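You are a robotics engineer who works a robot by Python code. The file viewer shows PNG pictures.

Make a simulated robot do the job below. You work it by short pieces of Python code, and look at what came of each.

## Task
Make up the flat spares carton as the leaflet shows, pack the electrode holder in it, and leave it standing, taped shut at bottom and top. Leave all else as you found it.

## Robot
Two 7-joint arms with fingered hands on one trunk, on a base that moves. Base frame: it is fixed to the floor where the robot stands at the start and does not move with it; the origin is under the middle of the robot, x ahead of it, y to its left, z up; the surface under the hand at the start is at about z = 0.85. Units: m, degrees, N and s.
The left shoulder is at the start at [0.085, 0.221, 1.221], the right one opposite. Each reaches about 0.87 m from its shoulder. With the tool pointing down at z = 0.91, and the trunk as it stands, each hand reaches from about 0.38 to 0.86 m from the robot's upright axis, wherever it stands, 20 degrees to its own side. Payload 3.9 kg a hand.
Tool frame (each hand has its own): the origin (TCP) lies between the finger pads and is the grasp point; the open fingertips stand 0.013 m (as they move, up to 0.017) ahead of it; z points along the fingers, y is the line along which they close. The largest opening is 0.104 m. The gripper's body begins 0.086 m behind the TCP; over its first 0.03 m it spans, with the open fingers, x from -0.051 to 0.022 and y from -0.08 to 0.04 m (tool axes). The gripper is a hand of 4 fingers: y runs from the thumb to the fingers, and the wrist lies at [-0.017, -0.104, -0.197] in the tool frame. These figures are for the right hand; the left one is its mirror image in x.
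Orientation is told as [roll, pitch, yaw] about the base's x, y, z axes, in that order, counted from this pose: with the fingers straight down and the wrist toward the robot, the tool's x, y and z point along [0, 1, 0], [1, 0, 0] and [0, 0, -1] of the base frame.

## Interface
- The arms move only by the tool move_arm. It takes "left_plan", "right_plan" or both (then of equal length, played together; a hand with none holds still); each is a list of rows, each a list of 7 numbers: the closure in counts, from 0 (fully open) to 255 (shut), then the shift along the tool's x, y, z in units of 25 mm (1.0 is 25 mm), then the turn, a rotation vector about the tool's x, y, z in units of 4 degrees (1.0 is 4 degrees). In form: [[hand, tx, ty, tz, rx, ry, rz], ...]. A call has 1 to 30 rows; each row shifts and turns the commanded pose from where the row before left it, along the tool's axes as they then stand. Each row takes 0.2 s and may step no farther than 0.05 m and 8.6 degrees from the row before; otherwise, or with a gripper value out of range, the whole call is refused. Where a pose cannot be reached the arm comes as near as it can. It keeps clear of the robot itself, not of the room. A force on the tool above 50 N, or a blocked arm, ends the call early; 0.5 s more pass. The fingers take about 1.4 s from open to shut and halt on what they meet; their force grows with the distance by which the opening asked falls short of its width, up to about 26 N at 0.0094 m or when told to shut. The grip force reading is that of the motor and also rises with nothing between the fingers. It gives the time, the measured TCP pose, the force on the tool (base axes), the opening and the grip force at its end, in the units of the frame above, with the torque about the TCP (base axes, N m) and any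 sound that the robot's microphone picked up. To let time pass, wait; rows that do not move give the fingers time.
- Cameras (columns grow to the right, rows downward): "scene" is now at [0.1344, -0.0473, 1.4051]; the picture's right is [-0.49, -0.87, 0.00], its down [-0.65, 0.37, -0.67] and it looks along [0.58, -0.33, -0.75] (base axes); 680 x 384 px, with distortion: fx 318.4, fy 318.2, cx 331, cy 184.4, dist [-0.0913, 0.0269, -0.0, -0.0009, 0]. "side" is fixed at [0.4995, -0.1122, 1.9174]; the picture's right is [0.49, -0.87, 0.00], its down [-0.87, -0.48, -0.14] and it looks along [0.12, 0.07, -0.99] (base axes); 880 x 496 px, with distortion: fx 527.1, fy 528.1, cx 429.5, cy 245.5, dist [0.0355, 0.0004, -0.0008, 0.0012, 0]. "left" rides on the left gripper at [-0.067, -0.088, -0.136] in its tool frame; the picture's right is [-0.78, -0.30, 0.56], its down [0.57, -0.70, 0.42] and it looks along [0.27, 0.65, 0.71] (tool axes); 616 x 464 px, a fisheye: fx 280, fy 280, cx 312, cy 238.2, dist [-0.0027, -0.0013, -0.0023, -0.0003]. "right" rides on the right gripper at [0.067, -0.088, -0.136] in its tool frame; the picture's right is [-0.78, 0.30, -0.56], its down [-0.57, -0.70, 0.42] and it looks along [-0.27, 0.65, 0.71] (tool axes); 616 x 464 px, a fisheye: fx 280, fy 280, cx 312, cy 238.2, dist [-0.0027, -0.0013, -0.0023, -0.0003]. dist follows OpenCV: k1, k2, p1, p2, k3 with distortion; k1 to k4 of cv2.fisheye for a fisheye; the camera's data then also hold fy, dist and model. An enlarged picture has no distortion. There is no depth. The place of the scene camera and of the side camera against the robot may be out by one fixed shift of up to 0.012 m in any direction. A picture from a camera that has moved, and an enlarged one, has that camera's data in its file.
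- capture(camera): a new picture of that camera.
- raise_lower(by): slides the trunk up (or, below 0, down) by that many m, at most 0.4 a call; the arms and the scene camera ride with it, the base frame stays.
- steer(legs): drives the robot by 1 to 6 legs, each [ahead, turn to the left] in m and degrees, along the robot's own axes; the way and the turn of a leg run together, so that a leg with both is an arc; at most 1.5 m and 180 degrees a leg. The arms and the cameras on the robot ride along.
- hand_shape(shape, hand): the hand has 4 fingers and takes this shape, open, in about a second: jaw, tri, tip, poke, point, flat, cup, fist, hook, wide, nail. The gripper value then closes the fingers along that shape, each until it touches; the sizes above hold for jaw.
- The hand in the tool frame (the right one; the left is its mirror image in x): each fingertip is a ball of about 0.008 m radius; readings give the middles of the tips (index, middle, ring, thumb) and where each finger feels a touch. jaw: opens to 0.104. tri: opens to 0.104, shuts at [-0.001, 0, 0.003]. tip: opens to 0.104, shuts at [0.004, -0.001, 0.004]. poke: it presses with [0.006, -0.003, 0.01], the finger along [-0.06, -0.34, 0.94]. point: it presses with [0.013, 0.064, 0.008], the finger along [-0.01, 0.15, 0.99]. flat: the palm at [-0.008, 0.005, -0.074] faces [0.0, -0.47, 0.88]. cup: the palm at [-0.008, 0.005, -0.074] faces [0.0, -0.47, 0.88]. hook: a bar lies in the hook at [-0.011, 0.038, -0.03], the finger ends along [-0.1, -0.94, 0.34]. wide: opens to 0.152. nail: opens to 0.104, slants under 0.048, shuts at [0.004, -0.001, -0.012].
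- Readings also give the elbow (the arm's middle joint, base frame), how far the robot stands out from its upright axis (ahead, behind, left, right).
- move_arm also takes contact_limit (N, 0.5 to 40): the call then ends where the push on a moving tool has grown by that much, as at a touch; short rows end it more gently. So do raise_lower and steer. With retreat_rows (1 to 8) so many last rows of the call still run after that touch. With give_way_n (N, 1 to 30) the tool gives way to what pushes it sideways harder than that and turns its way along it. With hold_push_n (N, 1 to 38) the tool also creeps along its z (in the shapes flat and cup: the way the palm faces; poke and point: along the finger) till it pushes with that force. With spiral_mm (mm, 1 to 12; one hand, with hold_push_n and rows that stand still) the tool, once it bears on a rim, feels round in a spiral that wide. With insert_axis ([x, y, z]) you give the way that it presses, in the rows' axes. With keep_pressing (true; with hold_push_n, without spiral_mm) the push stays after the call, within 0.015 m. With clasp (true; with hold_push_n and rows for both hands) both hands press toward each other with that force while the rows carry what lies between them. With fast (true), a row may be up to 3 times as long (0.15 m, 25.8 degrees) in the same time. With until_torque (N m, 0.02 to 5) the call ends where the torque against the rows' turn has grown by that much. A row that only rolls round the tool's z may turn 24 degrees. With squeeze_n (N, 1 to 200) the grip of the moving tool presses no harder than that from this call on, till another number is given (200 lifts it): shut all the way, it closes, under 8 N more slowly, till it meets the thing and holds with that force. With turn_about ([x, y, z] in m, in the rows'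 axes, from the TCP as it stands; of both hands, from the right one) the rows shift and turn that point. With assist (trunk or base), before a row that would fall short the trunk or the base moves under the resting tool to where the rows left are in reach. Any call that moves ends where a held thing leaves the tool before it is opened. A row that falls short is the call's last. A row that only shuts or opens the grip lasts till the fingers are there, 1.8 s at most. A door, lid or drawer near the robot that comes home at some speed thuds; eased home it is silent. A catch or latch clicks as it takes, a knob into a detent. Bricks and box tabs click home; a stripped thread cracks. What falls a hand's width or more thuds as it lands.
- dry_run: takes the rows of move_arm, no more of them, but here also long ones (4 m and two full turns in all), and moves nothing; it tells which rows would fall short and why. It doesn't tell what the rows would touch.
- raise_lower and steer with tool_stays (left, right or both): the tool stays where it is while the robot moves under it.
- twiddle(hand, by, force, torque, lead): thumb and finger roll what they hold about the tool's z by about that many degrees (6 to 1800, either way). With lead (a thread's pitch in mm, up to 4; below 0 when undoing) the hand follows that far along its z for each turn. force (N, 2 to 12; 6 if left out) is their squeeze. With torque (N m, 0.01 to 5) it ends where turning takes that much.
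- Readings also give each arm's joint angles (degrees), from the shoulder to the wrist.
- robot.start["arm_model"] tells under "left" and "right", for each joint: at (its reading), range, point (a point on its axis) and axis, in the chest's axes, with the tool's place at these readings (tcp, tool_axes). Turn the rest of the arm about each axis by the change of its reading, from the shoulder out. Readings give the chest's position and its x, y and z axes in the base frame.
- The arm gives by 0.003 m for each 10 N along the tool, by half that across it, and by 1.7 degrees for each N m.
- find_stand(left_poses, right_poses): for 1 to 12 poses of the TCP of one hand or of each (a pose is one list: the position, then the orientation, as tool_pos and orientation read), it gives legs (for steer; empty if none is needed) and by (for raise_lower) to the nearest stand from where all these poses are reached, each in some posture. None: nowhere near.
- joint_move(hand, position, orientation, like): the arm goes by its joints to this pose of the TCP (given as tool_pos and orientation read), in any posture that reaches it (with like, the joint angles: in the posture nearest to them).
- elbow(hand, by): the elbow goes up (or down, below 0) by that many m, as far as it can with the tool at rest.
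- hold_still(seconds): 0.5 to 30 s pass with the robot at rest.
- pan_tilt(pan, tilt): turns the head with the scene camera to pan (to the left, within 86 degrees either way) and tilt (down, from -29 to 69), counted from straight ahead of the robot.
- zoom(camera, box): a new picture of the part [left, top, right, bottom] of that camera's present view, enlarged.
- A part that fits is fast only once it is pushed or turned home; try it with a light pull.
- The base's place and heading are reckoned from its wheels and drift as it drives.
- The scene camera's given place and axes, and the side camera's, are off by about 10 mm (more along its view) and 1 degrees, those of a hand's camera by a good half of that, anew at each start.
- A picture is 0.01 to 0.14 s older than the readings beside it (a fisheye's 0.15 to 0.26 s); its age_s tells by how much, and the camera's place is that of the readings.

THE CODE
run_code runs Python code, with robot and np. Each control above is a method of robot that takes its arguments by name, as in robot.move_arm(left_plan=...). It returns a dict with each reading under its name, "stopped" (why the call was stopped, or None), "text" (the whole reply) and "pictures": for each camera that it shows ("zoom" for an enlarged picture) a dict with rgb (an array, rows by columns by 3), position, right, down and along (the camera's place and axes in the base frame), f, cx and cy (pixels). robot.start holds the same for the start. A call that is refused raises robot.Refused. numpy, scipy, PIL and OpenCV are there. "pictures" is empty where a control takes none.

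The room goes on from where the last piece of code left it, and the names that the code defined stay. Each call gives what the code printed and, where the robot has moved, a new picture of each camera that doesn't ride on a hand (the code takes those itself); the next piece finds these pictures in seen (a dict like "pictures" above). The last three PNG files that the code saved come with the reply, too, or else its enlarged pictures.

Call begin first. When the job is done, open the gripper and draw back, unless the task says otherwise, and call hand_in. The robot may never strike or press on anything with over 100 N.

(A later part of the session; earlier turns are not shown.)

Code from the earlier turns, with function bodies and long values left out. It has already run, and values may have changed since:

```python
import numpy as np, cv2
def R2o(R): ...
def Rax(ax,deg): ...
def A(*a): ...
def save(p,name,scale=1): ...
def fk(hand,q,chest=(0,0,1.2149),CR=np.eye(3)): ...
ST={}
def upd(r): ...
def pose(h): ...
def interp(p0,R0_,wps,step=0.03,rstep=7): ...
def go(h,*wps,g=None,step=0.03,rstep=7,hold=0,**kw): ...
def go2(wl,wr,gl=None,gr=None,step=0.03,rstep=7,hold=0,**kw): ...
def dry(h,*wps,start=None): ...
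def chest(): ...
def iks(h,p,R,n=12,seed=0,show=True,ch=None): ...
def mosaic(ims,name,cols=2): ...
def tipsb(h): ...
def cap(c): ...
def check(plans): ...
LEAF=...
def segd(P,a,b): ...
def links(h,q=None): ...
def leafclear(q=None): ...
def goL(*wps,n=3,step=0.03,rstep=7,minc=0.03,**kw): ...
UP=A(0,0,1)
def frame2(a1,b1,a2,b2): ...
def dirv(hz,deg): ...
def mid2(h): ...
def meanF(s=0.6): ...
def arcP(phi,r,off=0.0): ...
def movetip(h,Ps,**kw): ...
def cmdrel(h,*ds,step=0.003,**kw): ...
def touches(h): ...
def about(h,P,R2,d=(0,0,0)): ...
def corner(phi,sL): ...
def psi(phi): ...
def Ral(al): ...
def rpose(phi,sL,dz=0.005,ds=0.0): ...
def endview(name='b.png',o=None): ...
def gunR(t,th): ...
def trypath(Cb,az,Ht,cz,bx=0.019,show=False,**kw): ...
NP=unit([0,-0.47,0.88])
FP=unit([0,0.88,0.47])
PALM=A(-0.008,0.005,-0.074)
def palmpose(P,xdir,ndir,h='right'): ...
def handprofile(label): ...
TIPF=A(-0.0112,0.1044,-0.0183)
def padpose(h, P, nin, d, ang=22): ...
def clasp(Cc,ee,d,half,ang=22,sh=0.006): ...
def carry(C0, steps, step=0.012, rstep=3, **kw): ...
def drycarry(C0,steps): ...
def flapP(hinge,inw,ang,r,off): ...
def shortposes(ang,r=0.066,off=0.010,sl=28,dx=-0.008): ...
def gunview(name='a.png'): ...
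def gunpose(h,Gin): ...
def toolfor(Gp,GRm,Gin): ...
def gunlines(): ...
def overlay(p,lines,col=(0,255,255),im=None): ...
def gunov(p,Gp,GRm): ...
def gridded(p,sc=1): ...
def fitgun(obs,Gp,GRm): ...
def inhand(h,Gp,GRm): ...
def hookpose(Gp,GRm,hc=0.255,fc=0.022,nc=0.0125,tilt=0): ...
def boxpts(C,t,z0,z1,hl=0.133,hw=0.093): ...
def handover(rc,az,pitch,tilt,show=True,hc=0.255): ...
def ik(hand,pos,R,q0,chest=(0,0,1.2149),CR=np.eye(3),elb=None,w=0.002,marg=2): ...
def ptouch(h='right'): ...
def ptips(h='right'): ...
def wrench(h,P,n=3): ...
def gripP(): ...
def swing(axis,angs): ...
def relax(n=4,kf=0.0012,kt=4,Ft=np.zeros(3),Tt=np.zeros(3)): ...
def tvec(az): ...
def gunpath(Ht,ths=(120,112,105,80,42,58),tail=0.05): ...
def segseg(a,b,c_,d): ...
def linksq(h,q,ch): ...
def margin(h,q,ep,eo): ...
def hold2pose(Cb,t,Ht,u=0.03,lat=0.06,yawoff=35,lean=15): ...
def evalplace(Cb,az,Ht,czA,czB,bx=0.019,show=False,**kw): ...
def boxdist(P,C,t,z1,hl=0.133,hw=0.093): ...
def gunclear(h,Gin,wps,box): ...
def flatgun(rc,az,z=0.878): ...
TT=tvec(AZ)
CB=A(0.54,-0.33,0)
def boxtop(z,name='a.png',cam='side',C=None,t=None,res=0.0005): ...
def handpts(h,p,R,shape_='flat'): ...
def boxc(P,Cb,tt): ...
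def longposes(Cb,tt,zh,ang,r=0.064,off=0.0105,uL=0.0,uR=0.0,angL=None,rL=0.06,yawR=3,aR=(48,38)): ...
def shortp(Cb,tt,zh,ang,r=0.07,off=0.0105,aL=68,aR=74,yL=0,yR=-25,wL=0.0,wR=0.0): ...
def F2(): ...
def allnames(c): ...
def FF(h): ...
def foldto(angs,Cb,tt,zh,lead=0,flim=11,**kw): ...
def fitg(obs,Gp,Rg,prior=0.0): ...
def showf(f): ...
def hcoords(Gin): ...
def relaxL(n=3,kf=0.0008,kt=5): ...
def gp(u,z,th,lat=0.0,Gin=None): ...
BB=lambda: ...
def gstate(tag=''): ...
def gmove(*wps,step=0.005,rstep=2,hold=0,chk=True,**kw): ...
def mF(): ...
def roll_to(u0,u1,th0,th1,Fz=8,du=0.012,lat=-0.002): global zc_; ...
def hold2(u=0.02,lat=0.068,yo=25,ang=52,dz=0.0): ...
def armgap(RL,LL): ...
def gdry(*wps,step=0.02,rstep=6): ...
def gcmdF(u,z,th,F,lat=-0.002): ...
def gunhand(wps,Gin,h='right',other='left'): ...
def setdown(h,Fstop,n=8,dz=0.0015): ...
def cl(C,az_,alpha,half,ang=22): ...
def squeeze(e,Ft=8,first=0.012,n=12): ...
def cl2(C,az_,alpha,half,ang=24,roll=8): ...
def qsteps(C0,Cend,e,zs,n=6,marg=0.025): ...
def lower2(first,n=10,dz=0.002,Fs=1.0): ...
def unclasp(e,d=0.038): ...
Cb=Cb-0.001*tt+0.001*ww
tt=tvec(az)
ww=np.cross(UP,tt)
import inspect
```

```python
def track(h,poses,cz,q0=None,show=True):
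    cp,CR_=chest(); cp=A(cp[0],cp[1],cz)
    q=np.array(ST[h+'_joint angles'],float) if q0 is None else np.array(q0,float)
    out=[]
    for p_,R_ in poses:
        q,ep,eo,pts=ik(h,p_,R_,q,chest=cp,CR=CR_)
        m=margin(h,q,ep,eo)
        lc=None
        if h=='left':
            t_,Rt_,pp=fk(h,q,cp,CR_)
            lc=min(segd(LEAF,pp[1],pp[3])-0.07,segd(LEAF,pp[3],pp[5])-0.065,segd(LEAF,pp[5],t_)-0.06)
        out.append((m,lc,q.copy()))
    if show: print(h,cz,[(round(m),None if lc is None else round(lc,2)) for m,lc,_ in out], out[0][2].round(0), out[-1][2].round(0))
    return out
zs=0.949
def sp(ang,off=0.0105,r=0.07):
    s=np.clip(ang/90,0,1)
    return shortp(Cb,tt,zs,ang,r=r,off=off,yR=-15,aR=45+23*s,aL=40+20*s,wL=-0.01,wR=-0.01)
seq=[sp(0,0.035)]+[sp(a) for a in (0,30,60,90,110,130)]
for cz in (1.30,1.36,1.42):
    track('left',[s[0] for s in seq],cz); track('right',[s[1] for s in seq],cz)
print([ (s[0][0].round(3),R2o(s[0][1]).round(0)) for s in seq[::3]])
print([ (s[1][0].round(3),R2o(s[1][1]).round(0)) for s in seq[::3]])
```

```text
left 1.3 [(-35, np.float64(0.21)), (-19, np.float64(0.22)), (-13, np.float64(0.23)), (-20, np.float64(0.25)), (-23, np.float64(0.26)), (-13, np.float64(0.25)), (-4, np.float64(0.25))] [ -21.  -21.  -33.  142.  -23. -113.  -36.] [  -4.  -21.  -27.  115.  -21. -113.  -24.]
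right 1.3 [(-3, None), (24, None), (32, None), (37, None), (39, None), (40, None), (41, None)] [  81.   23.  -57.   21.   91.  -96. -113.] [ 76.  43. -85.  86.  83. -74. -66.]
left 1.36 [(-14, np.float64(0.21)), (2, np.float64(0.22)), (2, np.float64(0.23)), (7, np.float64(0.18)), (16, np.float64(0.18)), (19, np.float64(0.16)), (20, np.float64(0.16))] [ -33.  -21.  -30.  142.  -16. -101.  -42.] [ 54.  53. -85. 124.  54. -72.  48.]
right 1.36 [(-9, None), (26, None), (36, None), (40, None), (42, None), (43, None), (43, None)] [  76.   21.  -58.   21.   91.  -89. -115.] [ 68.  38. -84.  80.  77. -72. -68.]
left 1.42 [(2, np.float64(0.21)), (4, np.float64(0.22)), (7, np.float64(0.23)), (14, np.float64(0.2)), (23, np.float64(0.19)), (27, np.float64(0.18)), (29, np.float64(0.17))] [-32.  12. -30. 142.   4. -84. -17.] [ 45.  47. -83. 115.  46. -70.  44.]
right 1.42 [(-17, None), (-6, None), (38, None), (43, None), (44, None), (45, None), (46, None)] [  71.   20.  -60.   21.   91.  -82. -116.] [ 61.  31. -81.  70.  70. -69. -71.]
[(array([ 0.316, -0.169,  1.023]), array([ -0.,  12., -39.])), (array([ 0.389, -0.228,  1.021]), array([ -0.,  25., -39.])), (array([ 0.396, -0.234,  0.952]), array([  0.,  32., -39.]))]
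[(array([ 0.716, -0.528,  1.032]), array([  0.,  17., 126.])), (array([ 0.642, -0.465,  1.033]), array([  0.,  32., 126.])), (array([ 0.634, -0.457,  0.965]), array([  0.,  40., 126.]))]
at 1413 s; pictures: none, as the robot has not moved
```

```python
for cz in (1.38,1.44):
  for aL,yL in ((60,0),(70,0),(60,30),(70,30),(55,-25)):
    sq=[shortp(Cb,tt,zs,a,off=o_,aL=aL,yL=yL,wL=-0.01)[0] for a,o_ in ((0,0.03),(0,0.0105),(45,0.0105),(90,0.0105),(130,0.0105))]
    print(aL,yL,end=' '); track('left',sq,cz)
  for aR,yR in ((68,-15),(78,-15),(68,-35),(55,-40)):
    sq=[shortp(Cb,tt,zs,a,off=o_,aR=aR,yR=yR,wR=-0.01)[1] for a,o_ in ((0,0.03),(0,0.0105),(45,0.0105),(90,0.0105),(130,0.0105))]
    print(aR,yR,end=' '); track('right',sq,cz)
print(TIPF,FP,NP,PALM)
```

```text
60 0 left 1.38 [(-9, np.float64(0.22)), (2, np.float64(0.22)), (9, np.float64(0.21)), (18, np.float64(0.18)), (23, np.float64(0.16))] [   7.   36.  -39.  142.   35. -113.   23.] [ 51.  51. -84. 121.  51. -72.  47.]
70 0 left 1.38 [(2, np.float64(0.21)), (5, np.float64(0.23)), (16, np.float64(0.23)), (26, np.float64(0.2)), (29, np.float64(0.17))] [ 47.  63. -65. 142.  70. -94.  47.] [ 65.  46. -92. 115.  69. -73.  47.]
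60 30 left 1.38 [(-13, np.float64(0.23)), (2, np.float64(0.22)), (8, np.float64(0.21)), (19, np.float64(0.18)), (23, np.float64(0.17))] [  14.   37.  -49.  142.   35. -113.   63.] [ 54.  45. -88. 121.  49. -75.  84.]
70 30 left 1.38 [(2, np.float64(0.2)), (4, np.float64(0.24)), (16, np.float64(0.23)), (26, np.float64(0.2)), (29, np.float64(0.17))] [  38.   55.  -58.  142.   66. -100.   78.] [ 64.  43. -91. 115.  69. -73.  79.]
55 -25 left 1.38 [(2, np.float64(0.18)), (2, np.float64(0.19)), (11, np.float64(0.19)), (20, np.float64(0.16)), (25, np.float64(0.15))] [   1.   37.  -29.  142.   38. -107.  -10.] [ 43.  54. -76. 119.  52. -66.  13.]
68 -15 right 1.38 [(38, None), (39, None), (40, None), (42, None), (44, None)] [ 77.  39. -82.  66.  88. -77. -83.] [ 66.  36. -83.  77.  75. -71. -69.]
78 -15 right 1.38 [(36, None), (38, None), (39, None), (40, None), (41, None)] [ 78.  40. -84.  75.  77. -79. -73.] [ 69.  35. -88.  83.  66. -74. -58.]
68 -35 right 1.38 [(38, None), (39, None), (40, None), (42, None), (44, None)] [ 77.  43. -83.  72.  88. -77. -61.] [ 65.  39. -83.  82.  75. -71. -47.]
55 -40 right 1.38 [(40, None), (41, None), (44, None), (47, None), (48, None)] [ 70.  46. -73.  69.  94. -75. -66.] [ 57.  43. -74.  81.  80. -67. -54.]
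60 0 left 1.44 [(3, np.float64(0.22)), (5, np.float64(0.23)), (15, np.float64(0.22)), (26, np.float64(0.19)), (32, np.float64(0.18))] [ 29.  64. -67. 141.  44. -82.  42.] [ 42.  45. -83. 112.  44. -70.  43.]
70 0 left 1.44 [(7, np.float64(0.23)), (10, np.float64(0.23)), (22, np.float64(0.23)), (33, np.float64(0.21)), (38, np.float64(0.18))] [ 60.  63. -89. 137.  65. -77.  50.] [ 56.  41. -90. 106.  62. -72.  43.]
60 30 left 1.44 [(2, np.float64(0.24)), (5, np.float64(0.23)), (15, np.float64(0.22)), (27, np.float64(0.2)), (33, np.float64(0.19))] [ 38.  59. -78. 142.  41. -85.  82.] [ 43.  40. -86. 111.  41. -74.  79.]
70 30 left 1.44 [(6, np.float64(0.24)), (10, np.float64(0.24)), (21, np.float64(0.24)), (32, np.float64(0.21)), (37, np.float64(0.19))] [ 59.  60. -88. 138.  65. -77.  83.] [ 55.  38. -89. 107.  62. -72.  75.]
55 -25 left 1.44 [(5, np.float64(0.18)), (8, np.float64(0.19)), (17, np.float64(0.2)), (28, np.float64(0.17)), (34, np.float64(0.16))] [ 17.  64. -54. 139.  47. -77.   6.] [ 35.  48. -75. 110.  46. -64.   8.]
68 -15 right 1.44 [(41, None), (41, None), (43, None), (45, None), (47, None)] [ 71.  33. -79.  59.  82. -74. -85.] [ 59.  28. -79.  66.  68. -68. -73.]
78 -15 right 1.44 [(41, None), (41, None), (41, None), (42, None), (43, None)] [ 73.  36. -85.  69.  73. -74. -73.] [ 60.  28. -85.  72.  58. -72. -61.]
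68 -35 right 1.44 [(41, None), (41, None), (42, None), (44, None), (46, None)] [ 70.  38. -80.  66.  82. -74. -63.] [ 58.  32. -80.  72.  68. -69. -51.]
55 -40 right 1.44 [(42, None), (43, None), (46, None), (49, None), (51, None)] [ 64.  39. -70.  61.  89. -73. -70.] [ 51.  35. -71.  70.  75. -64. -59.]
[-0.0112  0.1044 -0.0183] [0.     0.8821 0.4711] [ 0.     -0.4711  0.8821] [-0.008  0.005 -0.074]
at 1413 s; pictures: none, as the robot has not moved
```

```python
upd(robot.raise_lower(by=0.025))
def sp(ang,off=0.0105,r=0.07):
    s=np.clip(ang/90,0,1)
    return shortp(Cb,tt,zs,ang,r=r,off=off,yR=-20,aR=66+2*s,aL=70-10*s,wL=-0.005,wR=-0.005)
L0,R0_=sp(0,0.026)
print(chest()[0], L0[0],R0_[0])
Lup=(L0[0]+0.07*UP-0.03*tt,L0[1]); Rup=(R0_[0]+0.07*UP,R0_[1])
print(ST['left_joint angles'])
track('left',interp(*pose('left'),[Lup,L0],0.06,12),chest()[0][2])
track('right',interp(*pose('right'),[Rup,R0_],0.06,12),chest()[0][2])
dry('left',Lup,L0); dry('right',Rup,R0_)
```

```text
[ 0.0179 -0.3106  1.4531] [ 0.3324 -0.1888  1.0751] [ 0.692  -0.5203  1.0687]
[19.9, 54.7, -2.1, 113.8, 74.8, -79.0, 18.1]
left 1.4531 [(23, np.float64(0.15)), (17, np.float64(0.15)), (12, np.float64(0.17)), (8, np.float64(0.19)), (7, np.float64(0.22)), (8, np.float64(0.26)), (8, np.float64(0.24)), (9, np.float64(0.23))] [ 29.  81. -27. 121.  88. -61.  25.] [ 60.  61. -89. 135.  64. -77.  51.]
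right 1.4531 [(33, None), (38, None), (44, None), (47, None), (44, None), (42, None), (40, None), (38, None), (40, None), (42, None)] [ 24.  77. -26. 111.  95. -61. -18.] [ 69.  34. -78.  59.  82. -73. -82.]
8 rows: every row is in reach
left fingertips at the last pose, as now bent (base frame): [[0.387, -0.256, 1.03], [0.404, -0.234, 1.018], [0.424, -0.213, 1.028], [0.361, -0.266, 1.073]]
9 rows: every row is in reach
right fingertips at the last pose, as now bent (base frame): [[0.635, -0.452, 1.03], [0.654, -0.432, 1.02], [0.68, -0.421, 1.03], [0.621, -0.478, 1.072]]
at 1414 s; pictures: scene, side
```

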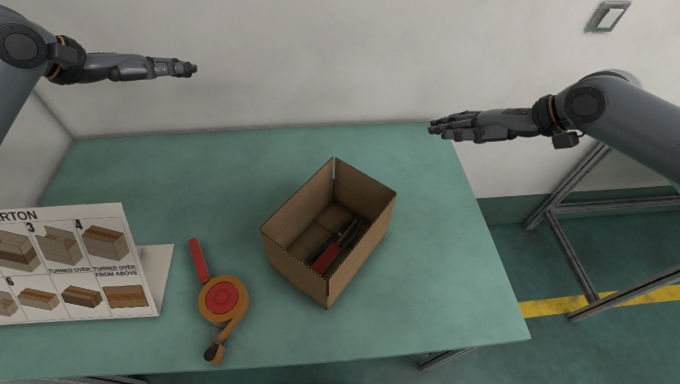

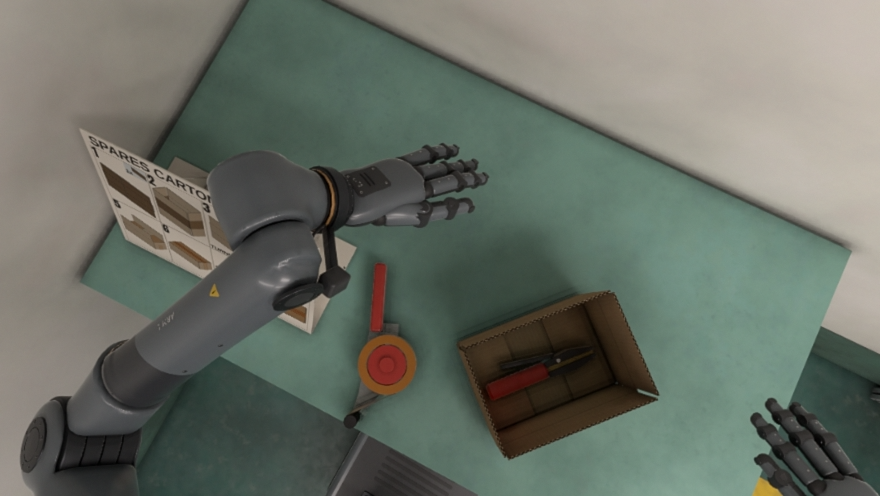

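```python
for a in (0,45,90,110,128):
    L_,R_=sp(a)
    for h,(p_,Rm) in (('left',L_),('right',R_)):
        m=A(-1 if h=='left' else 1,1,1)
        P=np.vstack([handpts(h,p_,Rm), p_+Rm@(A(0.067,-0.088,-0.136)*m)])
        print(a,h,boxc(P,Cb,tt).round(3).tolist())
goL(Lup)
go('right',Rup)
```

```text
0 left [[0.146, 0.023, 1.029], [0.141, -0.005, 1.019], [0.144, -0.033, 1.029], [0.158, 0.049, 1.073], [0.206, 0.073, 1.235]]
0 right [[-0.137, 0.023, 1.029], [-0.141, -0.005, 1.019], [-0.154, -0.03, 1.029], [-0.142, 0.052, 1.072], [-0.189, 0.096, 1.23]]
45 left [[0.094, 0.023, 1.016], [0.089, -0.005, 1.006], [0.092, -0.033, 1.016], [0.11, 0.049, 1.059], [0.172, 0.073, 1.216]]
45 right [[-0.084, 0.023, 1.016], [-0.089, -0.005, 1.006], [-0.101, -0.03, 1.016], [-0.089, 0.052, 1.059], [-0.133, 0.094, 1.218]]
90 left [[0.067, 0.023, 0.969], [0.061, -0.005, 0.959], [0.065, -0.033, 0.969], [0.086, 0.049, 1.01], [0.162, 0.073, 1.161]]
90 right [[-0.056, 0.022, 0.97], [-0.061, -0.005, 0.959], [-0.073, -0.031, 0.969], [-0.06, 0.051, 1.013], [-0.102, 0.093, 1.173]]
110 left [[0.067, 0.023, 0.945], [0.062, -0.005, 0.935], [0.065, -0.033, 0.944], [0.087, 0.048, 0.986], [0.163, 0.073, 1.137]]
110 right [[-0.056, 0.022, 0.945], [-0.062, -0.005, 0.935], [-0.073, -0.031, 0.945], [-0.06, 0.051, 0.989], [-0.103, 0.093, 1.149]]
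128 left [[0.075, 0.023, 0.924], [0.069, -0.005, 0.914], [0.073, -0.033, 0.924], [0.095, 0.048, 0.965], [0.171, 0.073, 1.116]]
128 right [[-0.064, 0.022, 0.925], [-0.069, -0.005, 0.914], [-0.081, -0.031, 0.924], [-0.068, 0.051, 0.968], [-0.11, 0.093, 1.128]]
t=1417.8 stopped=None
 left p=[0.3568, -0.2078, 1.1446] o=[-0.1, 41.9, -39.5] F=[0.8, -1.1, 0.8] T=[0.0, 0.03, -0.01] gap=0.0961 gf=0.2 q=[40.8, 50.8, -57.7, 134.5, 65.7, -102.5, 43.8] elb=[0.2774, 0.0986, 1.3253]
clear [np.float64(0.24), np.float64(0.235), np.float64(0.279), np.float64(0.376)]
t=1421.1 stopped=None
 right p=[0.6916, -0.5188, 1.139] o=[-0.4, 38.2, 121.0] F=[0.1, 0.5, -0.7] T=[-0.01, 0.0, -0.01] gap=0.0962 gf=0.0 q=[64.7, 36.5, -60.7, 67.3, 72.0, -86.8, -80.6] elb=[0.3665, -0.6278, 1.3861]
at 1421 s; pictures: scene, side
```

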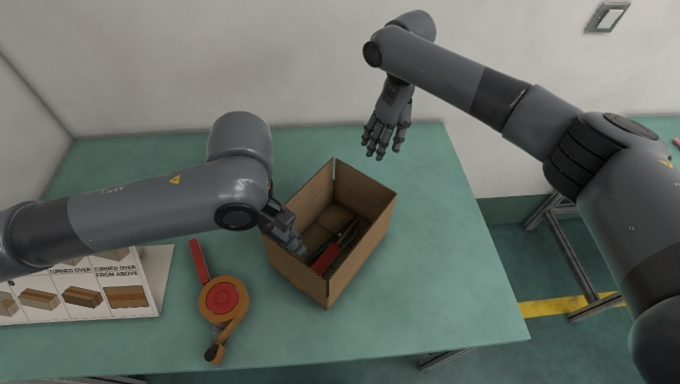

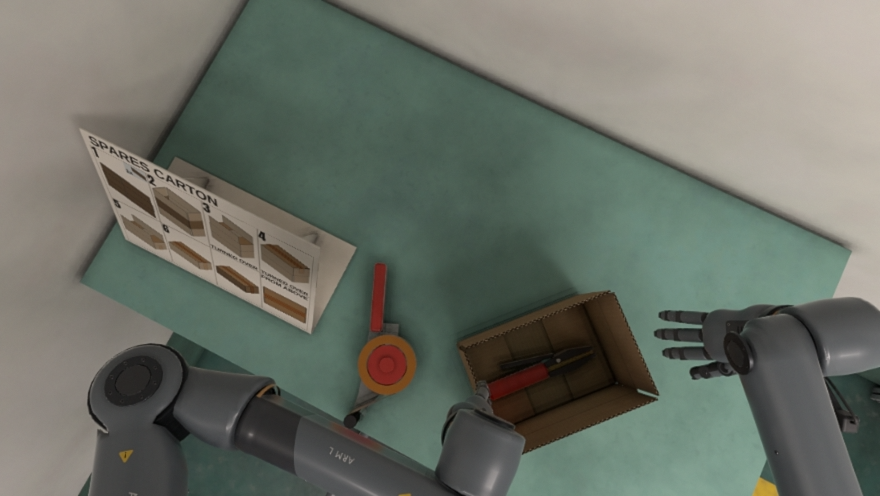

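```python
go2([(L0[0]+0.04*UP,L0[1]),L0],[(R0_[0]+0.04*UP,R0_[1]),R0_],step=0.015,contact_limit=4)
def sfold(angs,flim=10,r=0.07):
    for a in angs:
        L_,R_=sp(a,r=r)
        go2([L_],[R_],step=0.008,rstep=3,quiet=True)
        print(a,'FL',(BB()@FF('left')).round(1),'FR',(BB()@FF('right')).round(1),'mL',boxc(tipsb('left'),Cb,tt)[1].round(3),'mR',boxc(tipsb('right'),Cb,tt)[1].round(3))
        if max(np.linalg.norm(FF('left')),np.linalg.norm(FF('right')))>flim:
            print('force'); return False
    return True
sfold([0,8,16,24,32])
```

```text
t=1424.8 stopped=None
 left p=[0.3323, -0.1892, 1.0769] o=[0.1, 42.2, -38.6] F=[0.7, -0.9, -0.1] T=[0.0, 0.02, 0.01] gap=0.0961 gf=0.0 q=[33.4, 53.0, -65.2, 133.4, 54.1, -95.1, 41.9] elb=[0.2444, 0.1128, 1.309]
 right p=[0.6918, -0.5196, 1.0701] o=[0.1, 37.8, 120.7] F=[0.2, 0.1, -0.5] T=[-0.02, -0.03, 0.05] gap=0.0962 gf=0.1 q=[61.7, 30.4, -63.2, 57.4, 69.6, -80.1, -84.0] elb=[0.365, -0.6058, 1.3567]
0 FL [0.7 0.3 0. ] FR [-0.3  0.9  0.5] mL [ 0.149 -0.005  1.018] mR [-0.141 -0.005  1.017]
8 FL [1.3 0.6 0.4] FR [-1.9  0.6  0.1] mL [ 0.138 -0.004  1.017] mR [-0.13  -0.003  1.02 ]
16 FL [3.4 0.2 0.1] FR [-3.7 -0.2 -0.2] mL [ 0.124 -0.004  1.019] mR [-0.121 -0.004  1.019]
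24 FL [5.  0.  1.6] FR [-4.7  0.7  0.7] mL [ 0.113 -0.005  1.02 ] mR [-0.111 -0.005  1.018]
32 FL [ 5.  -0.2  0.9] FR [-2.7  0.4  1.6] mL [ 0.101 -0.006  1.012] mR [-0.101 -0.007  1.015]
at 1430 s; pictures: scene, side
```

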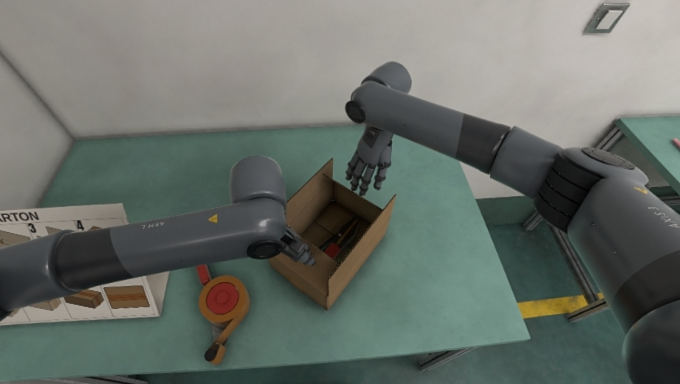

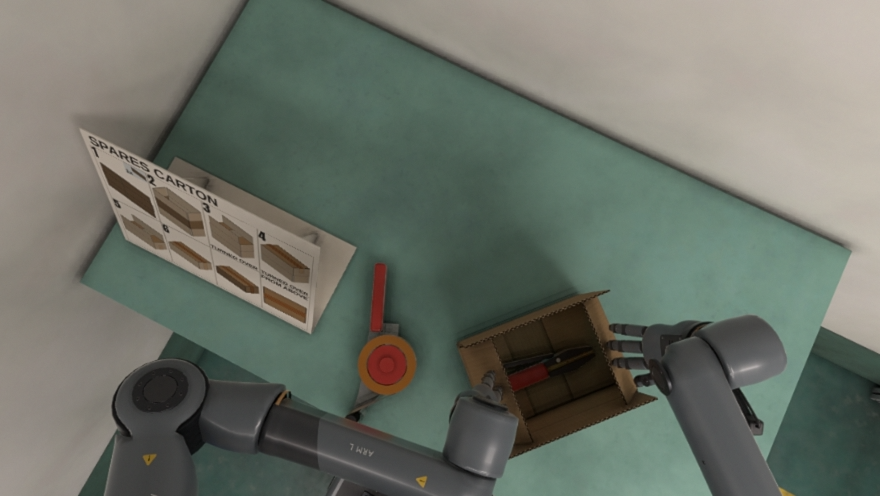

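```python
sfold([42,52,62,72,82,92,102,110,117])
pl=cap('left'); pr=cap('right')
mosaic([pl['rgb'],pr['rgb']],'m.png') if False else (save(pl['rgb'],'l.png'),save(pr['rgb'],'r.png'))
```

```text
42 FL [4.2 0.3 1.1] FR [-4.2  0.2  2.3] mL [ 0.088 -0.005  1.01 ] mR [-0.094 -0.004  1.007]
52 FL [ 2.8 -1.1  2.6] FR [-4.3 -0.3  1.7] mL [ 0.075 -0.004  1.004] mR [-0.081 -0.005  1.003]
62 FL [1.6 0.4 2.3] FR [-2.6  0.3  3.4] mL [ 0.071 -0.006  0.994] mR [-0.071 -0.005  0.992]
72 FL [0.6 0.  2.9] FR [-1.   1.   2.7] mL [ 0.067 -0.006  0.983] mR [-0.065 -0.006  0.981]
82 FL [ 0.4 -1.   3.7] FR [-1.   0.2  2.7] mL [ 0.063 -0.005  0.966] mR [-0.062 -0.005  0.969]
92 FL [ 1.2 -0.2  2.5] FR [-1.1  0.1  2.6] mL [ 0.059 -0.004  0.959] mR [-0.058 -0.007  0.959]
102 FL [ 1.4 -0.3  2.6] FR [-1.5  0.3  2.1] mL [ 0.06  -0.004  0.944] mR [-0.059 -0.007  0.944]
110 FL [-0.5  0.2  2.6] FR [-0.1 -0.5  2.8] mL [ 0.062 -0.005  0.935] mR [-0.059 -0.005  0.934]
117 FL [0.8 0.1 2.2] FR [ 0.7 -1.1  2.3] mL [ 0.06  -0.007  0.929] mR [-0.059 -0.006  0.927]
at 1439 s; pictures: scene, side, l.png, r.png
```

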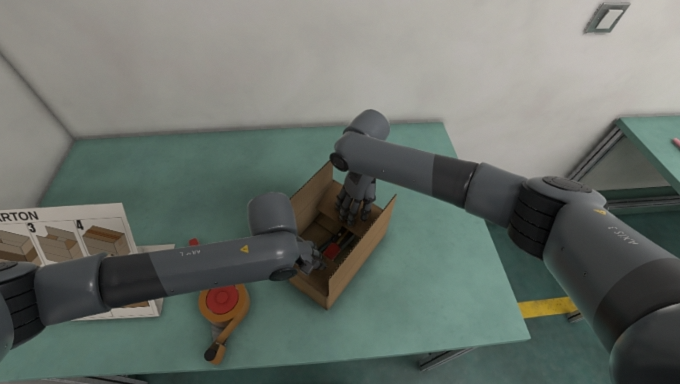

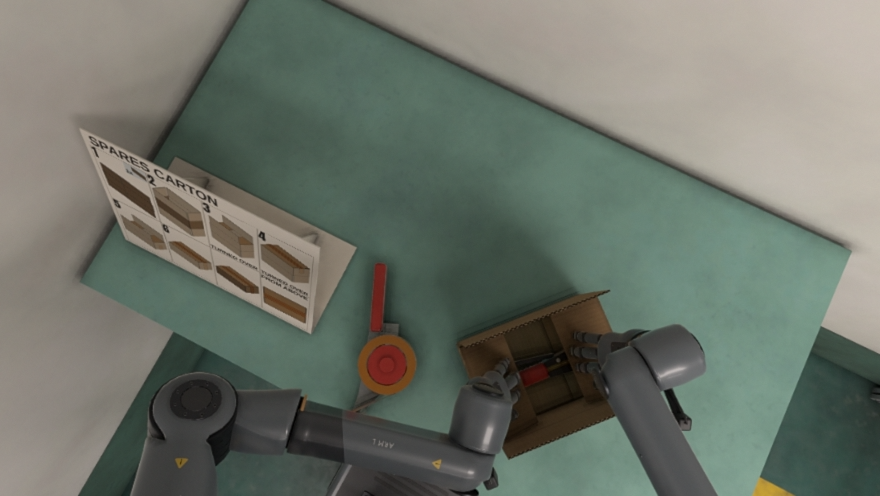

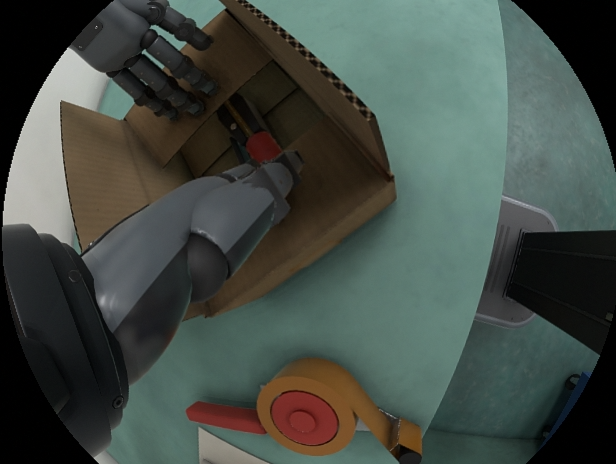

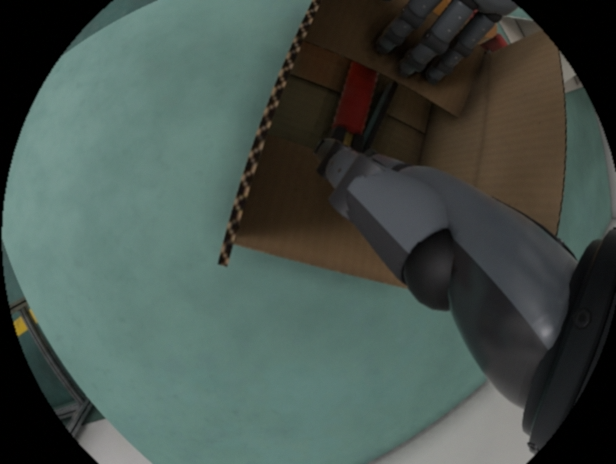

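```python
sfold([121,124,127,130],flim=5.5)
upd(robot.hold_still(seconds=1.5))
print(BB()@np.array(ST['left_mean force']),BB()@np.array(ST['right_mean force']))
pl=cap('left'); pr=cap('right')
save(pl['rgb'],'l.png'),save(pr['rgb'],'r.png')
```

```text
121 FL [-0.7 -0.8  2.6] FR [ 1.  -0.3  3.1] mL [ 0.062 -0.005  0.923] mR [-0.064 -0.006  0.923]
124 FL [-3.  -1.   1.8] FR [3.2 0.  1.8] mL [ 0.064 -0.007  0.92 ] mR [-0.065 -0.005  0.919]
127 FL [-2.4 -1.2  1.6] FR [3.5 0.8 1.7] mL [ 0.067 -0.005  0.915] mR [-0.069 -0.007  0.914]
130 FL [-1.7 -0.7  2.1] FR [2.1 0.8 1.9] mL [ 0.07  -0.004  0.913] mR [-0.069 -0.004  0.913]
[-2.5067 -0.5115  2.07  ] [ 1.8333 -0.7544  2.4   ]
at 1444 s; pictures: scene, side, l.png, r.png
```

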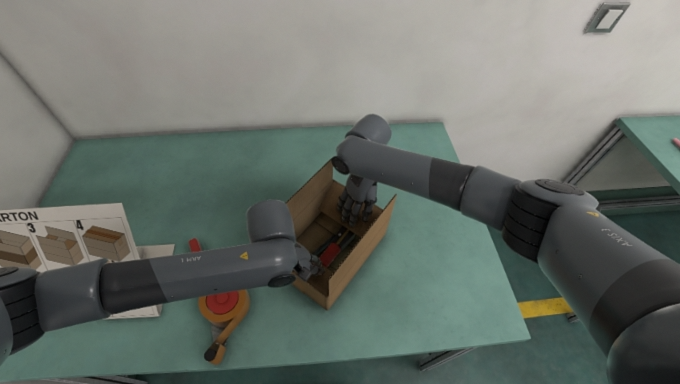

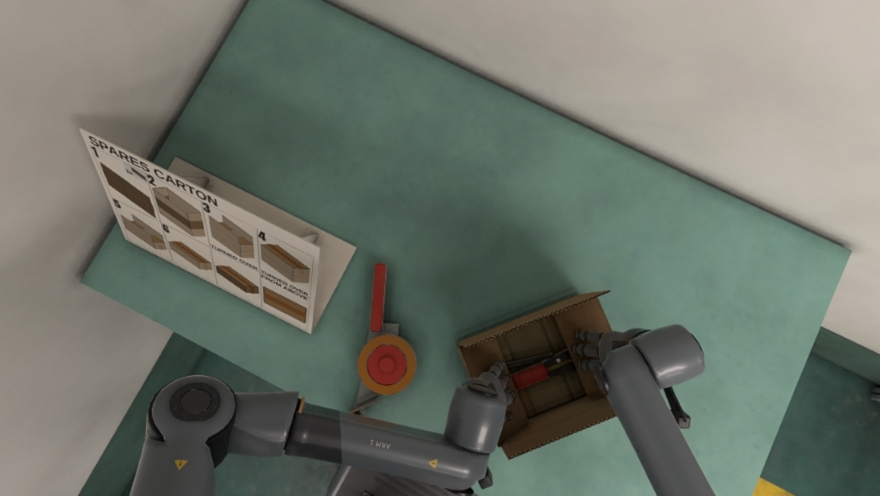

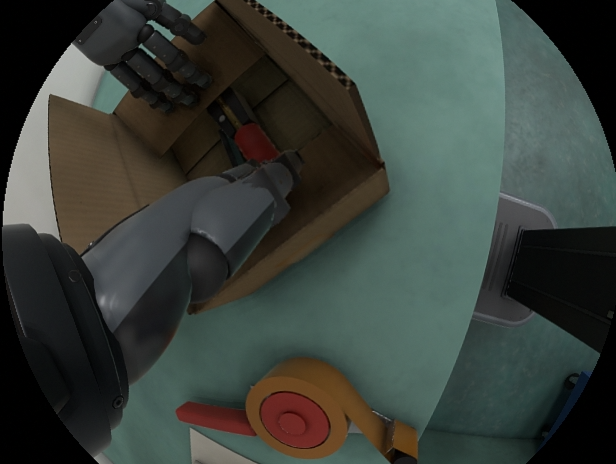

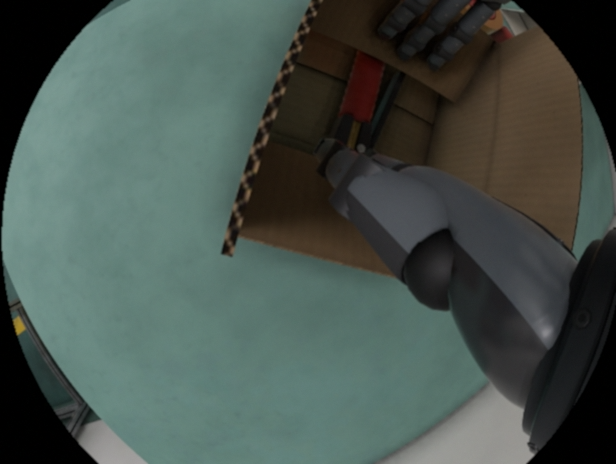

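```python
sfold([132],flim=5.5)
sfold([120,110,102,96,90,84,76])
go2([(pose('left')[0]+0.10*UP+0.02*tt,None)],[(pose('right')[0]+0.10*UP-0.03*tt,None)],step=0.02)
pl=cap('left'); pr=cap('right')
save(pl['rgb'],'l.png'),save(pr['rgb'],'r.png')
boxtop(0.951,'bt.png',C=Cb,t=tt)
```

```text
132 FL [-0.8  0.2  2.8] FR [0.5 0.2 3.3] mL [ 0.065 -0.004  0.912] mR [-0.072 -0.005  0.91 ]
120 FL [-2.1  0.5  0.6] FR [0.8 0.5 1. ] mL [ 0.063 -0.007  0.922] mR [-0.064 -0.006  0.922]
110 FL [0.2 0.3 0.3] FR [0.6 0.4 0.6] mL [ 0.059 -0.004  0.933] mR [-0.062 -0.005  0.934]
102 FL [ 1.1 -0.   0.3] FR [-1.   0.9  0.8] mL [ 0.063 -0.005  0.944] mR [-0.059 -0.005  0.945]
96 FL [-0.5  0.3  0.7] FR [-0.5  0.6 -0.6] mL [ 0.06  -0.006  0.953] mR [-0.057 -0.007  0.953]
90 FL [-0.9 -0.8 -0.2] FR [0.5 1.  0.1] mL [ 0.059 -0.004  0.961] mR [-0.064 -0.002  0.957]
84 FL [ 0.6 -0.6  0.5] FR [-0.7 -0.6  0.4] mL [ 0.061 -0.005  0.968] mR [-0.064 -0.004  0.964]
76 FL [ 0.2  0.  -0.6] FR [ 0.  -0.4 -0.2] mL [ 0.066 -0.003  0.975] mR [-0.067 -0.004  0.975]
t=1453.5 stopped=None
 left p=[0.3796, -0.2257, 1.1172] o=[0.0, 33.1, -39.3] F=[-0.6, -0.7, -0.8] T=[0.0, 0.0, 0.02] gap=0.0 gf=0.0 q=[38.5, 50.1, -61.1, 132.5, 54.6, -93.1, 41.9] elb=[0.2683, 0.0981, 1.3158]
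 right p=[0.6462, -0.4788, 1.1307] o=[-0.3, 39.7, 120.8] F=[0.2, -0.4, -0.1] T=[-0.05, 0.01, -0.02] gap=0.0961 gf=0.1 q=[60.3, 38.8, -61.5, 82.6, 68.2, -88.4, -68.9] elb=[0.3557, -0.6456, 1.3684]
at 1453 s; pictures: scene, side, l.png, r.png, bt.png
```

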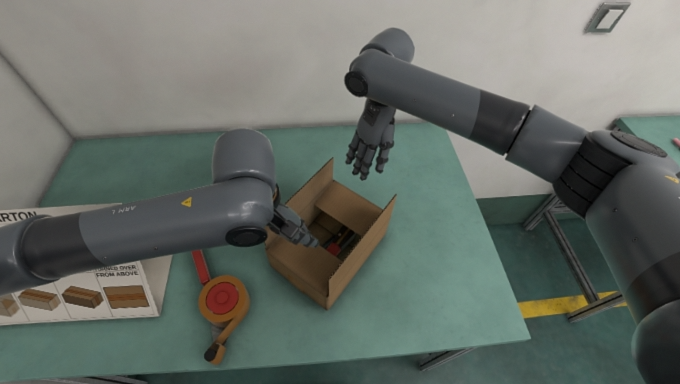

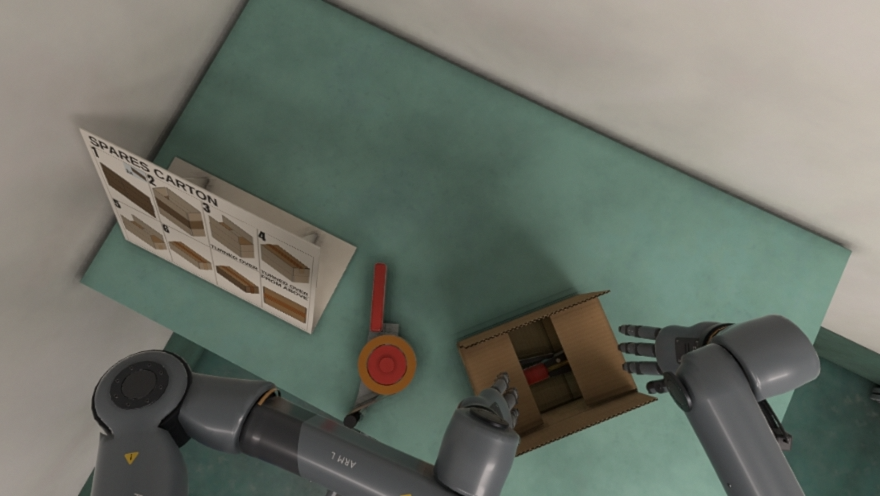

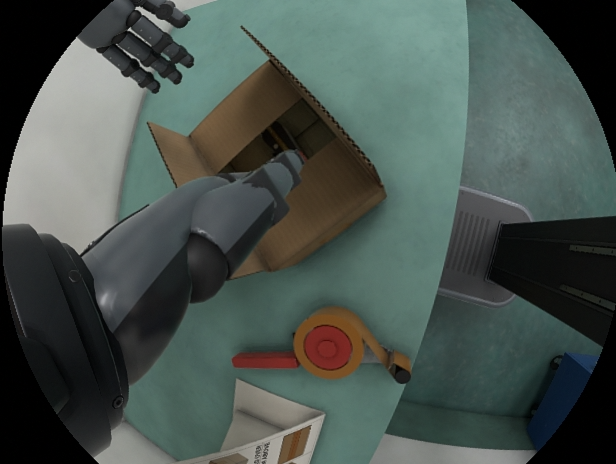

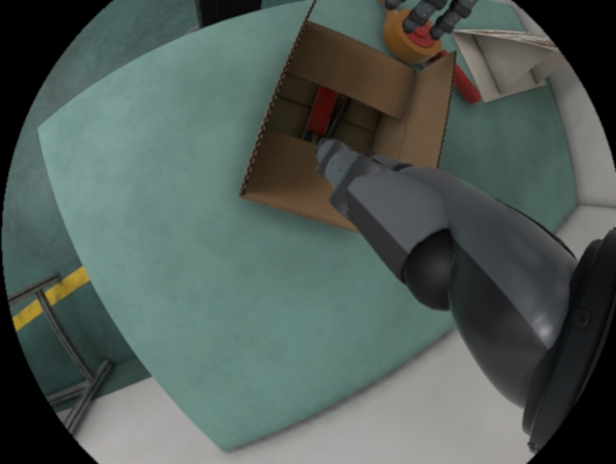

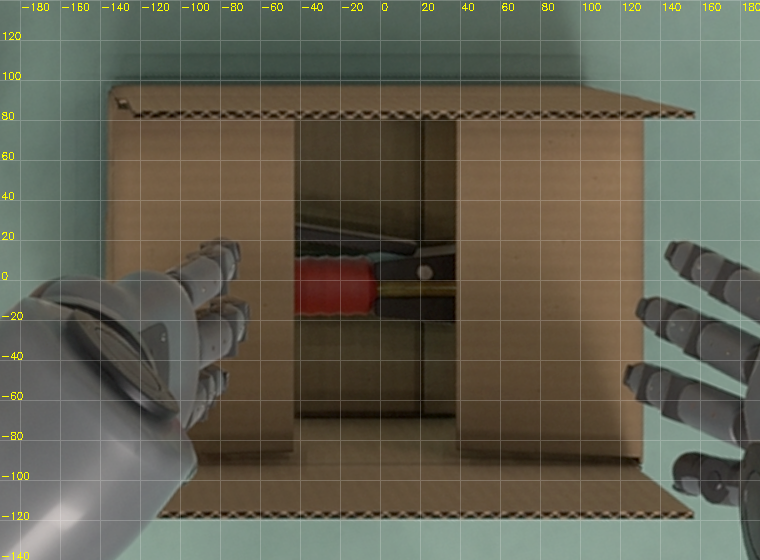

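```python
zl=0.9525
seq=[longposes(Cb,tt,zl,0,off=0.028)]+[longposes(Cb,tt,zl,a,r=0.066,angL=max(a-4,0)) for a in (0,20,40,60,80,90)]
for cz in (1.33,1.37,1.41,1.45):
    oL=iks('left',*seq[0][0],n=8,show=False,ch=(A(chest()[0][0],chest()[0][1],cz),chest()[1])) if False else None
    track('left',[s[0] for s in seq],cz,q0=[20,54,-2,113,74,-79,18]); track('right',[s[1] for s in seq],cz,q0=[12,82,-18,117,97,-52,-9])
for s in (seq[0],seq[3],seq[-1]):
    for h,(p_,Rm) in (('left',s[0]),('right',s[1])):
        m=A(-1 if h=='left' else 1,1,1)
        P=np.vstack([handpts(h,p_,Rm), p_+Rm@(A(0.067,-0.088,-0.136)*m), p_+Rm@(A(-0.017,-0.104,-0.197)*m)])
        print(h,p_.round(3),R2o(Rm).round(0),boxc(P,Cb,tt).round(3).tolist(), 'cam/wrist',P[-2:].round(3).tolist())
```

```text
left 1.33 [(42, np.float64(0.02)), (42, np.float64(0.03)), (34, np.float64(0.05)), (28, np.float64(0.07)), (24, np.float64(0.09)), (23, np.float64(0.1)), (24, np.float64(0.11))] [ 28.  49. -27.  98. 109. -73.  45.] [ 30.  56. -52. 120.  66. -56.  16.]
right 1.33 [(2, None), (2, None), (2, None), (4, None), (8, None), (11, None), (12, None)] [  -2.   25.  -13.  142.   37. -113.  -15.] [ 15.  58. -43. 132.  47. -66.   8.]
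left 1.37 [(42, np.float64(0.03)), (44, np.float64(0.04)), (38, np.float64(0.06)), (32, np.float64(0.08)), (29, np.float64(0.1)), (28, np.float64(0.11)), (28, np.float64(0.12))] [ 27.  46. -28.  94. 107. -73.  40.] [ 28.  53. -55. 116.  63. -53.  13.]
right 1.37 [(2, None), (3, None), (5, None), (8, None), (12, None), (15, None), (17, None)] [  0.  60. -25. 142.  52. -83.   2.] [ 15.  56. -48. 127.  43. -61.   7.]
left 1.41 [(43, np.float64(0.03)), (45, np.float64(0.04)), (43, np.float64(0.06)), (37, np.float64(0.08)), (34, np.float64(0.1)), (33, np.float64(0.11)), (34, np.float64(0.12))] [ 26.  43. -30.  89. 105. -72.  35.] [ 26.  49. -56. 110.  61. -50.  10.]
right 1.41 [(6, None), (7, None), (9, None), (13, None), (17, None), (21, None), (23, None)] [  3.  65. -35. 138.  49. -73.   4.] [ 15.  55. -53. 121.  40. -55.   7.]
left 1.45 [(43, np.float64(0.04)), (45, np.float64(0.05)), (49, np.float64(0.07)), (43, np.float64(0.09)), (40, np.float64(0.11)), (40, np.float64(0.12)), (40, np.float64(0.13))] [ 26.  39. -31.  83. 103. -72.  30.] [ 24.  45. -57. 104.  60. -48.   6.]
right 1.45 [(11, None), (12, None), (14, None), (18, None), (22, None), (27, None), (29, None)] [  4.  64. -41. 133.  45. -67.   4.] [ 15.  52. -56. 115.  37. -51.   6.]
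left [ 0.521 -0.222  1.076] [-73.  34. -31.] [[-0.008, -0.117, 1.041], [-0.0, -0.119, 1.012], [0.023, -0.13, 0.996], [0.008, -0.131, 1.089], [0.109, -0.194, 1.211], [0.169, -0.269, 1.168]] cam/wrist [[0.565, -0.12, 1.211], [0.566, -0.024, 1.168]]
right [ 0.383 -0.51   1.035] [ 0. 20. 54.] [[0.027, 0.128, 1.025], [0.0, 0.119, 1.016], [-0.028, 0.123, 1.025], [0.052, 0.157, 1.061], [0.071, 0.264, 1.193], [-0.013, 0.254, 1.255]] cam/wrist [[0.307, -0.5, 1.193], [0.379, -0.545, 1.255]]
left [ 0.472 -0.254  1.034] [-51.  16. -32.] [[0.001, -0.051, 1.034], [-0.0, -0.064, 1.007], [0.015, -0.085, 0.992], [0.028, -0.05, 1.079], [0.15, -0.088, 1.191], [0.185, -0.185, 1.17]] cam/wrist [[0.467, -0.176, 1.191], [0.501, -0.079, 1.17]]
right [ 0.421 -0.462  1.02 ] [ 0. 15. 54.] [[0.027, 0.066, 1.017], [0.0, 0.057, 1.01], [-0.028, 0.061, 1.018], [0.051, 0.098, 1.051], [0.07, 0.215, 1.175], [-0.014, 0.209, 1.238]] cam/wrist [[0.339, -0.462, 1.175], [0.407, -0.511, 1.238]]
left [ 0.468 -0.245  0.965] [-18.   7. -50.] [[0.013, -0.009, 0.981], [0.0, -0.032, 0.967], [0.003, -0.061, 0.965], [0.05, 0.002, 1.017], [0.179, -0.026, 1.124], [0.173, -0.125, 1.159]] cam/wrist [[0.405, -0.207, 1.124], [0.472, -0.133, 1.159]]
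right [ 0.441 -0.438  0.963] [ 0. 10. 54.] [[0.027, 0.035, 0.97], [-0.0, 0.025, 0.963], [-0.028, 0.03, 0.97], [0.051, 0.07, 1.0], [0.069, 0.198, 1.112], [-0.015, 0.199, 1.175]] cam/wrist [[0.35, -0.45, 1.112], [0.415, -0.503, 1.175]]
at 1453 s; pictures: none, as the robot has not moved
```

```python
def lp2(ang,angL=None,off=0.0105,r=0.066,rL=0.062,b0=-52,uL=-0.008,uR=-0.004,aR=(54,38),zh=None):
    zh=zl if zh is None else zh
    aL=ang if angL is None else angL
    hF=Cb*A(1,1,0)-0.091*ww+zh*UP+uL*tt; hN=Cb*A(1,1,0)+0.091*ww+zh*UP+uR*tt
    PL=flapP(hF,ww,aL,rL,off); PR=flapP(hN,-ww,ang,r,off)
    s=np.clip(aL/90,0,1); a=np.radians(15+60*s)
    nin=np.cos(a)*ww-np.sin(a)*UP; upf=np.cos(a)*UP+np.sin(a)*ww
    b=np.radians(b0+(10-b0)*s); d=-tt*np.cos(b)+upf*np.sin(b)
    L=padpose('left',PL,nin,d,30+8*s)
    sr=np.clip(ang/90,0,1)
    Rr=padpose('right',PR,-UP,Rax(UP,3)@(-ww),aR[0]+(aR[1]-aR[0])*sr)
    return L,Rr
for b0 in (-35,-50,-62):
    seq=[lp2(0,off=0.028,b0=b0)]+[lp2(a,max(a-4,0),b0=b0) for a in (0,20,40,60,80,90)]
    track('left',[s[0] for s in seq],1.453,q0=[20,54,-2,113,74,-79,18])
    p_,Rm=seq[1][0]; print(boxc(handpts('left',p_,Rm),Cb,tt).round(3).tolist())
track('right',[s[1] for s in seq],1.453,q0=[12,82,-18,117,97,-52,-9]);
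```

```text
left 1.453 [(43, np.float64(0.04)), (45, np.float64(0.05)), (51, np.float64(0.07)), (44, np.float64(0.09)), (42, np.float64(0.11)), (41, np.float64(0.12)), (42, np.float64(0.13))] [ 27.  38. -31.  81. 103. -72.  30.] [ 25.  44. -57. 102.  60. -48.   6.]
[[-0.016, -0.099, 1.043], [-0.008, -0.102, 1.014], [0.015, -0.112, 0.998], [0.0, -0.113, 1.091]]
left 1.453 [(44, np.float64(0.08)), (45, np.float64(0.09)), (47, np.float64(0.1)), (40, np.float64(0.11)), (39, np.float64(0.12)), (40, np.float64(0.13)), (42, np.float64(0.13))] [ 35.  41. -40.  82. 102. -71.  49.] [ 25.  44. -57. 102.  59. -48.   7.]
[[-0.023, -0.1, 1.04], [-0.008, -0.102, 1.014], [0.019, -0.111, 1.005], [-0.019, -0.113, 1.091]]
left 1.453 [(42, np.float64(0.12)), (43, np.float64(0.12)), (47, np.float64(0.12)), (38, np.float64(0.13)), (37, np.float64(0.13)), (39, np.float64(0.13)), (41, np.float64(0.13))] [ 44.  41. -48.  79. 104. -73.  62.] [ 25.  44. -57. 103.  58. -48.   8.]
[[-0.028, -0.101, 1.037], [-0.008, -0.102, 1.014], [0.02, -0.109, 1.01], [-0.033, -0.114, 1.087]]
right 1.453 [(11, None), (13, None), (15, None), (19, None), (23, None), (28, None), (30, None)] [ 17.  68. -52. 133.  50. -70.  10.] [ 15.  52. -56. 114.  38. -50.   6.]
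at 1453 s; pictures: none, as the robot has not moved
```

```python
LS,RS=lp2(0,off=0.028,b0=-55)
pl_,Rl_=pose('left')
wL=[(pl_+0.04*UP-0.03*tt,Rl_),(LS[0]+0.085*UP,LS[1]),LS]
wR=[(pose('right')[0]+0.02*UP,pose('right')[1]),(RS[0]+0.075*UP,RS[1]),RS]
for h,w_ in (('left',wL),('right',wR)):
    P=interp(*pose(h),w_,0.04,10)
    print(h,[boxc(handpts(h,p_,Rm),Cb,tt)[:,2].min().round(3) for p_,Rm in P])
    track(h,P,chest()[0][2])
goL(*wL[:2],minc=0.05)
go('right',*wR[:2])
```

```text
left [np.float64(1.096), np.float64(1.116), np.float64(1.115), np.float64(1.114), np.float64(1.113), np.float64(1.11), np.float64(1.106), np.float64(1.101), np.float64(1.098), np.float64(1.094), np.float64(1.092), np.float64(1.064), np.float64(1.035), np.float64(1.007)]
left 1.4554 [(11, np.float64(0.27)), (12, np.float64(0.28)), (17, np.float64(0.27)), (22, np.float64(0.27)), (27, np.float64(0.26)), (32, np.float64(0.24)), (37, np.float64(0.23)), (42, np.float64(0.21)), (42, np.float64(0.19)), (42, np.float64(0.17)), (41, np.float64(0.15)), (42, np.float64(0.13)), (43, np.float64(0.11)), (43, np.float64(0.1))] [ 71.  59. -86. 133.  70. -74.  52.] [ 38.  41. -43.  81. 103. -72.  55.]
right [np.float64(1.098), np.float64(1.097), np.float64(1.097), np.float64(1.096), np.float64(1.096), np.float64(1.095), np.float64(1.095), np.float64(1.094), np.float64(1.056), np.float64(1.018)]
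right 1.4554 [(40, None), (41, None), (40, None), (32, None), (24, None), (16, None), (9, None), (3, None), (7, None), (11, None)] [ 79.  46. -85.  85.  87. -75. -65.] [ 17.  68. -52. 133.  49. -70.  10.]
t=1458.8 stopped=None
 left p=[0.5474, -0.2503, 1.1851] o=[-67.5, 53.1, -21.8] F=[-0.6, 0.5, -0.9] T=[0.02, 0.0, 0.0] gap=0.0 gf=0.0 q=[35.1, 38.9, -28.0, 90.9, 95.6, -84.5, 65.3] elb=[0.2787, 0.0627, 1.2858]
clear [np.float64(0.217), np.float64(0.14), np.float64(0.193), np.float64(0.277)]
t=1461.5 stopped=None
 right p=[0.3885, -0.5118, 1.1239] o=[0.0, 26.1, 54.1] F=[-0.3, 0.8, -0.4] T=[0.0, 0.01, -0.01] gap=0.0961 gf=0.1 q=[19.2, 73.9, -42.0, 141.1, 60.9, -76.6, 11.8] elb=[0.1751, -0.8006, 1.3756]
at 1462 s; pictures: scene, side
```

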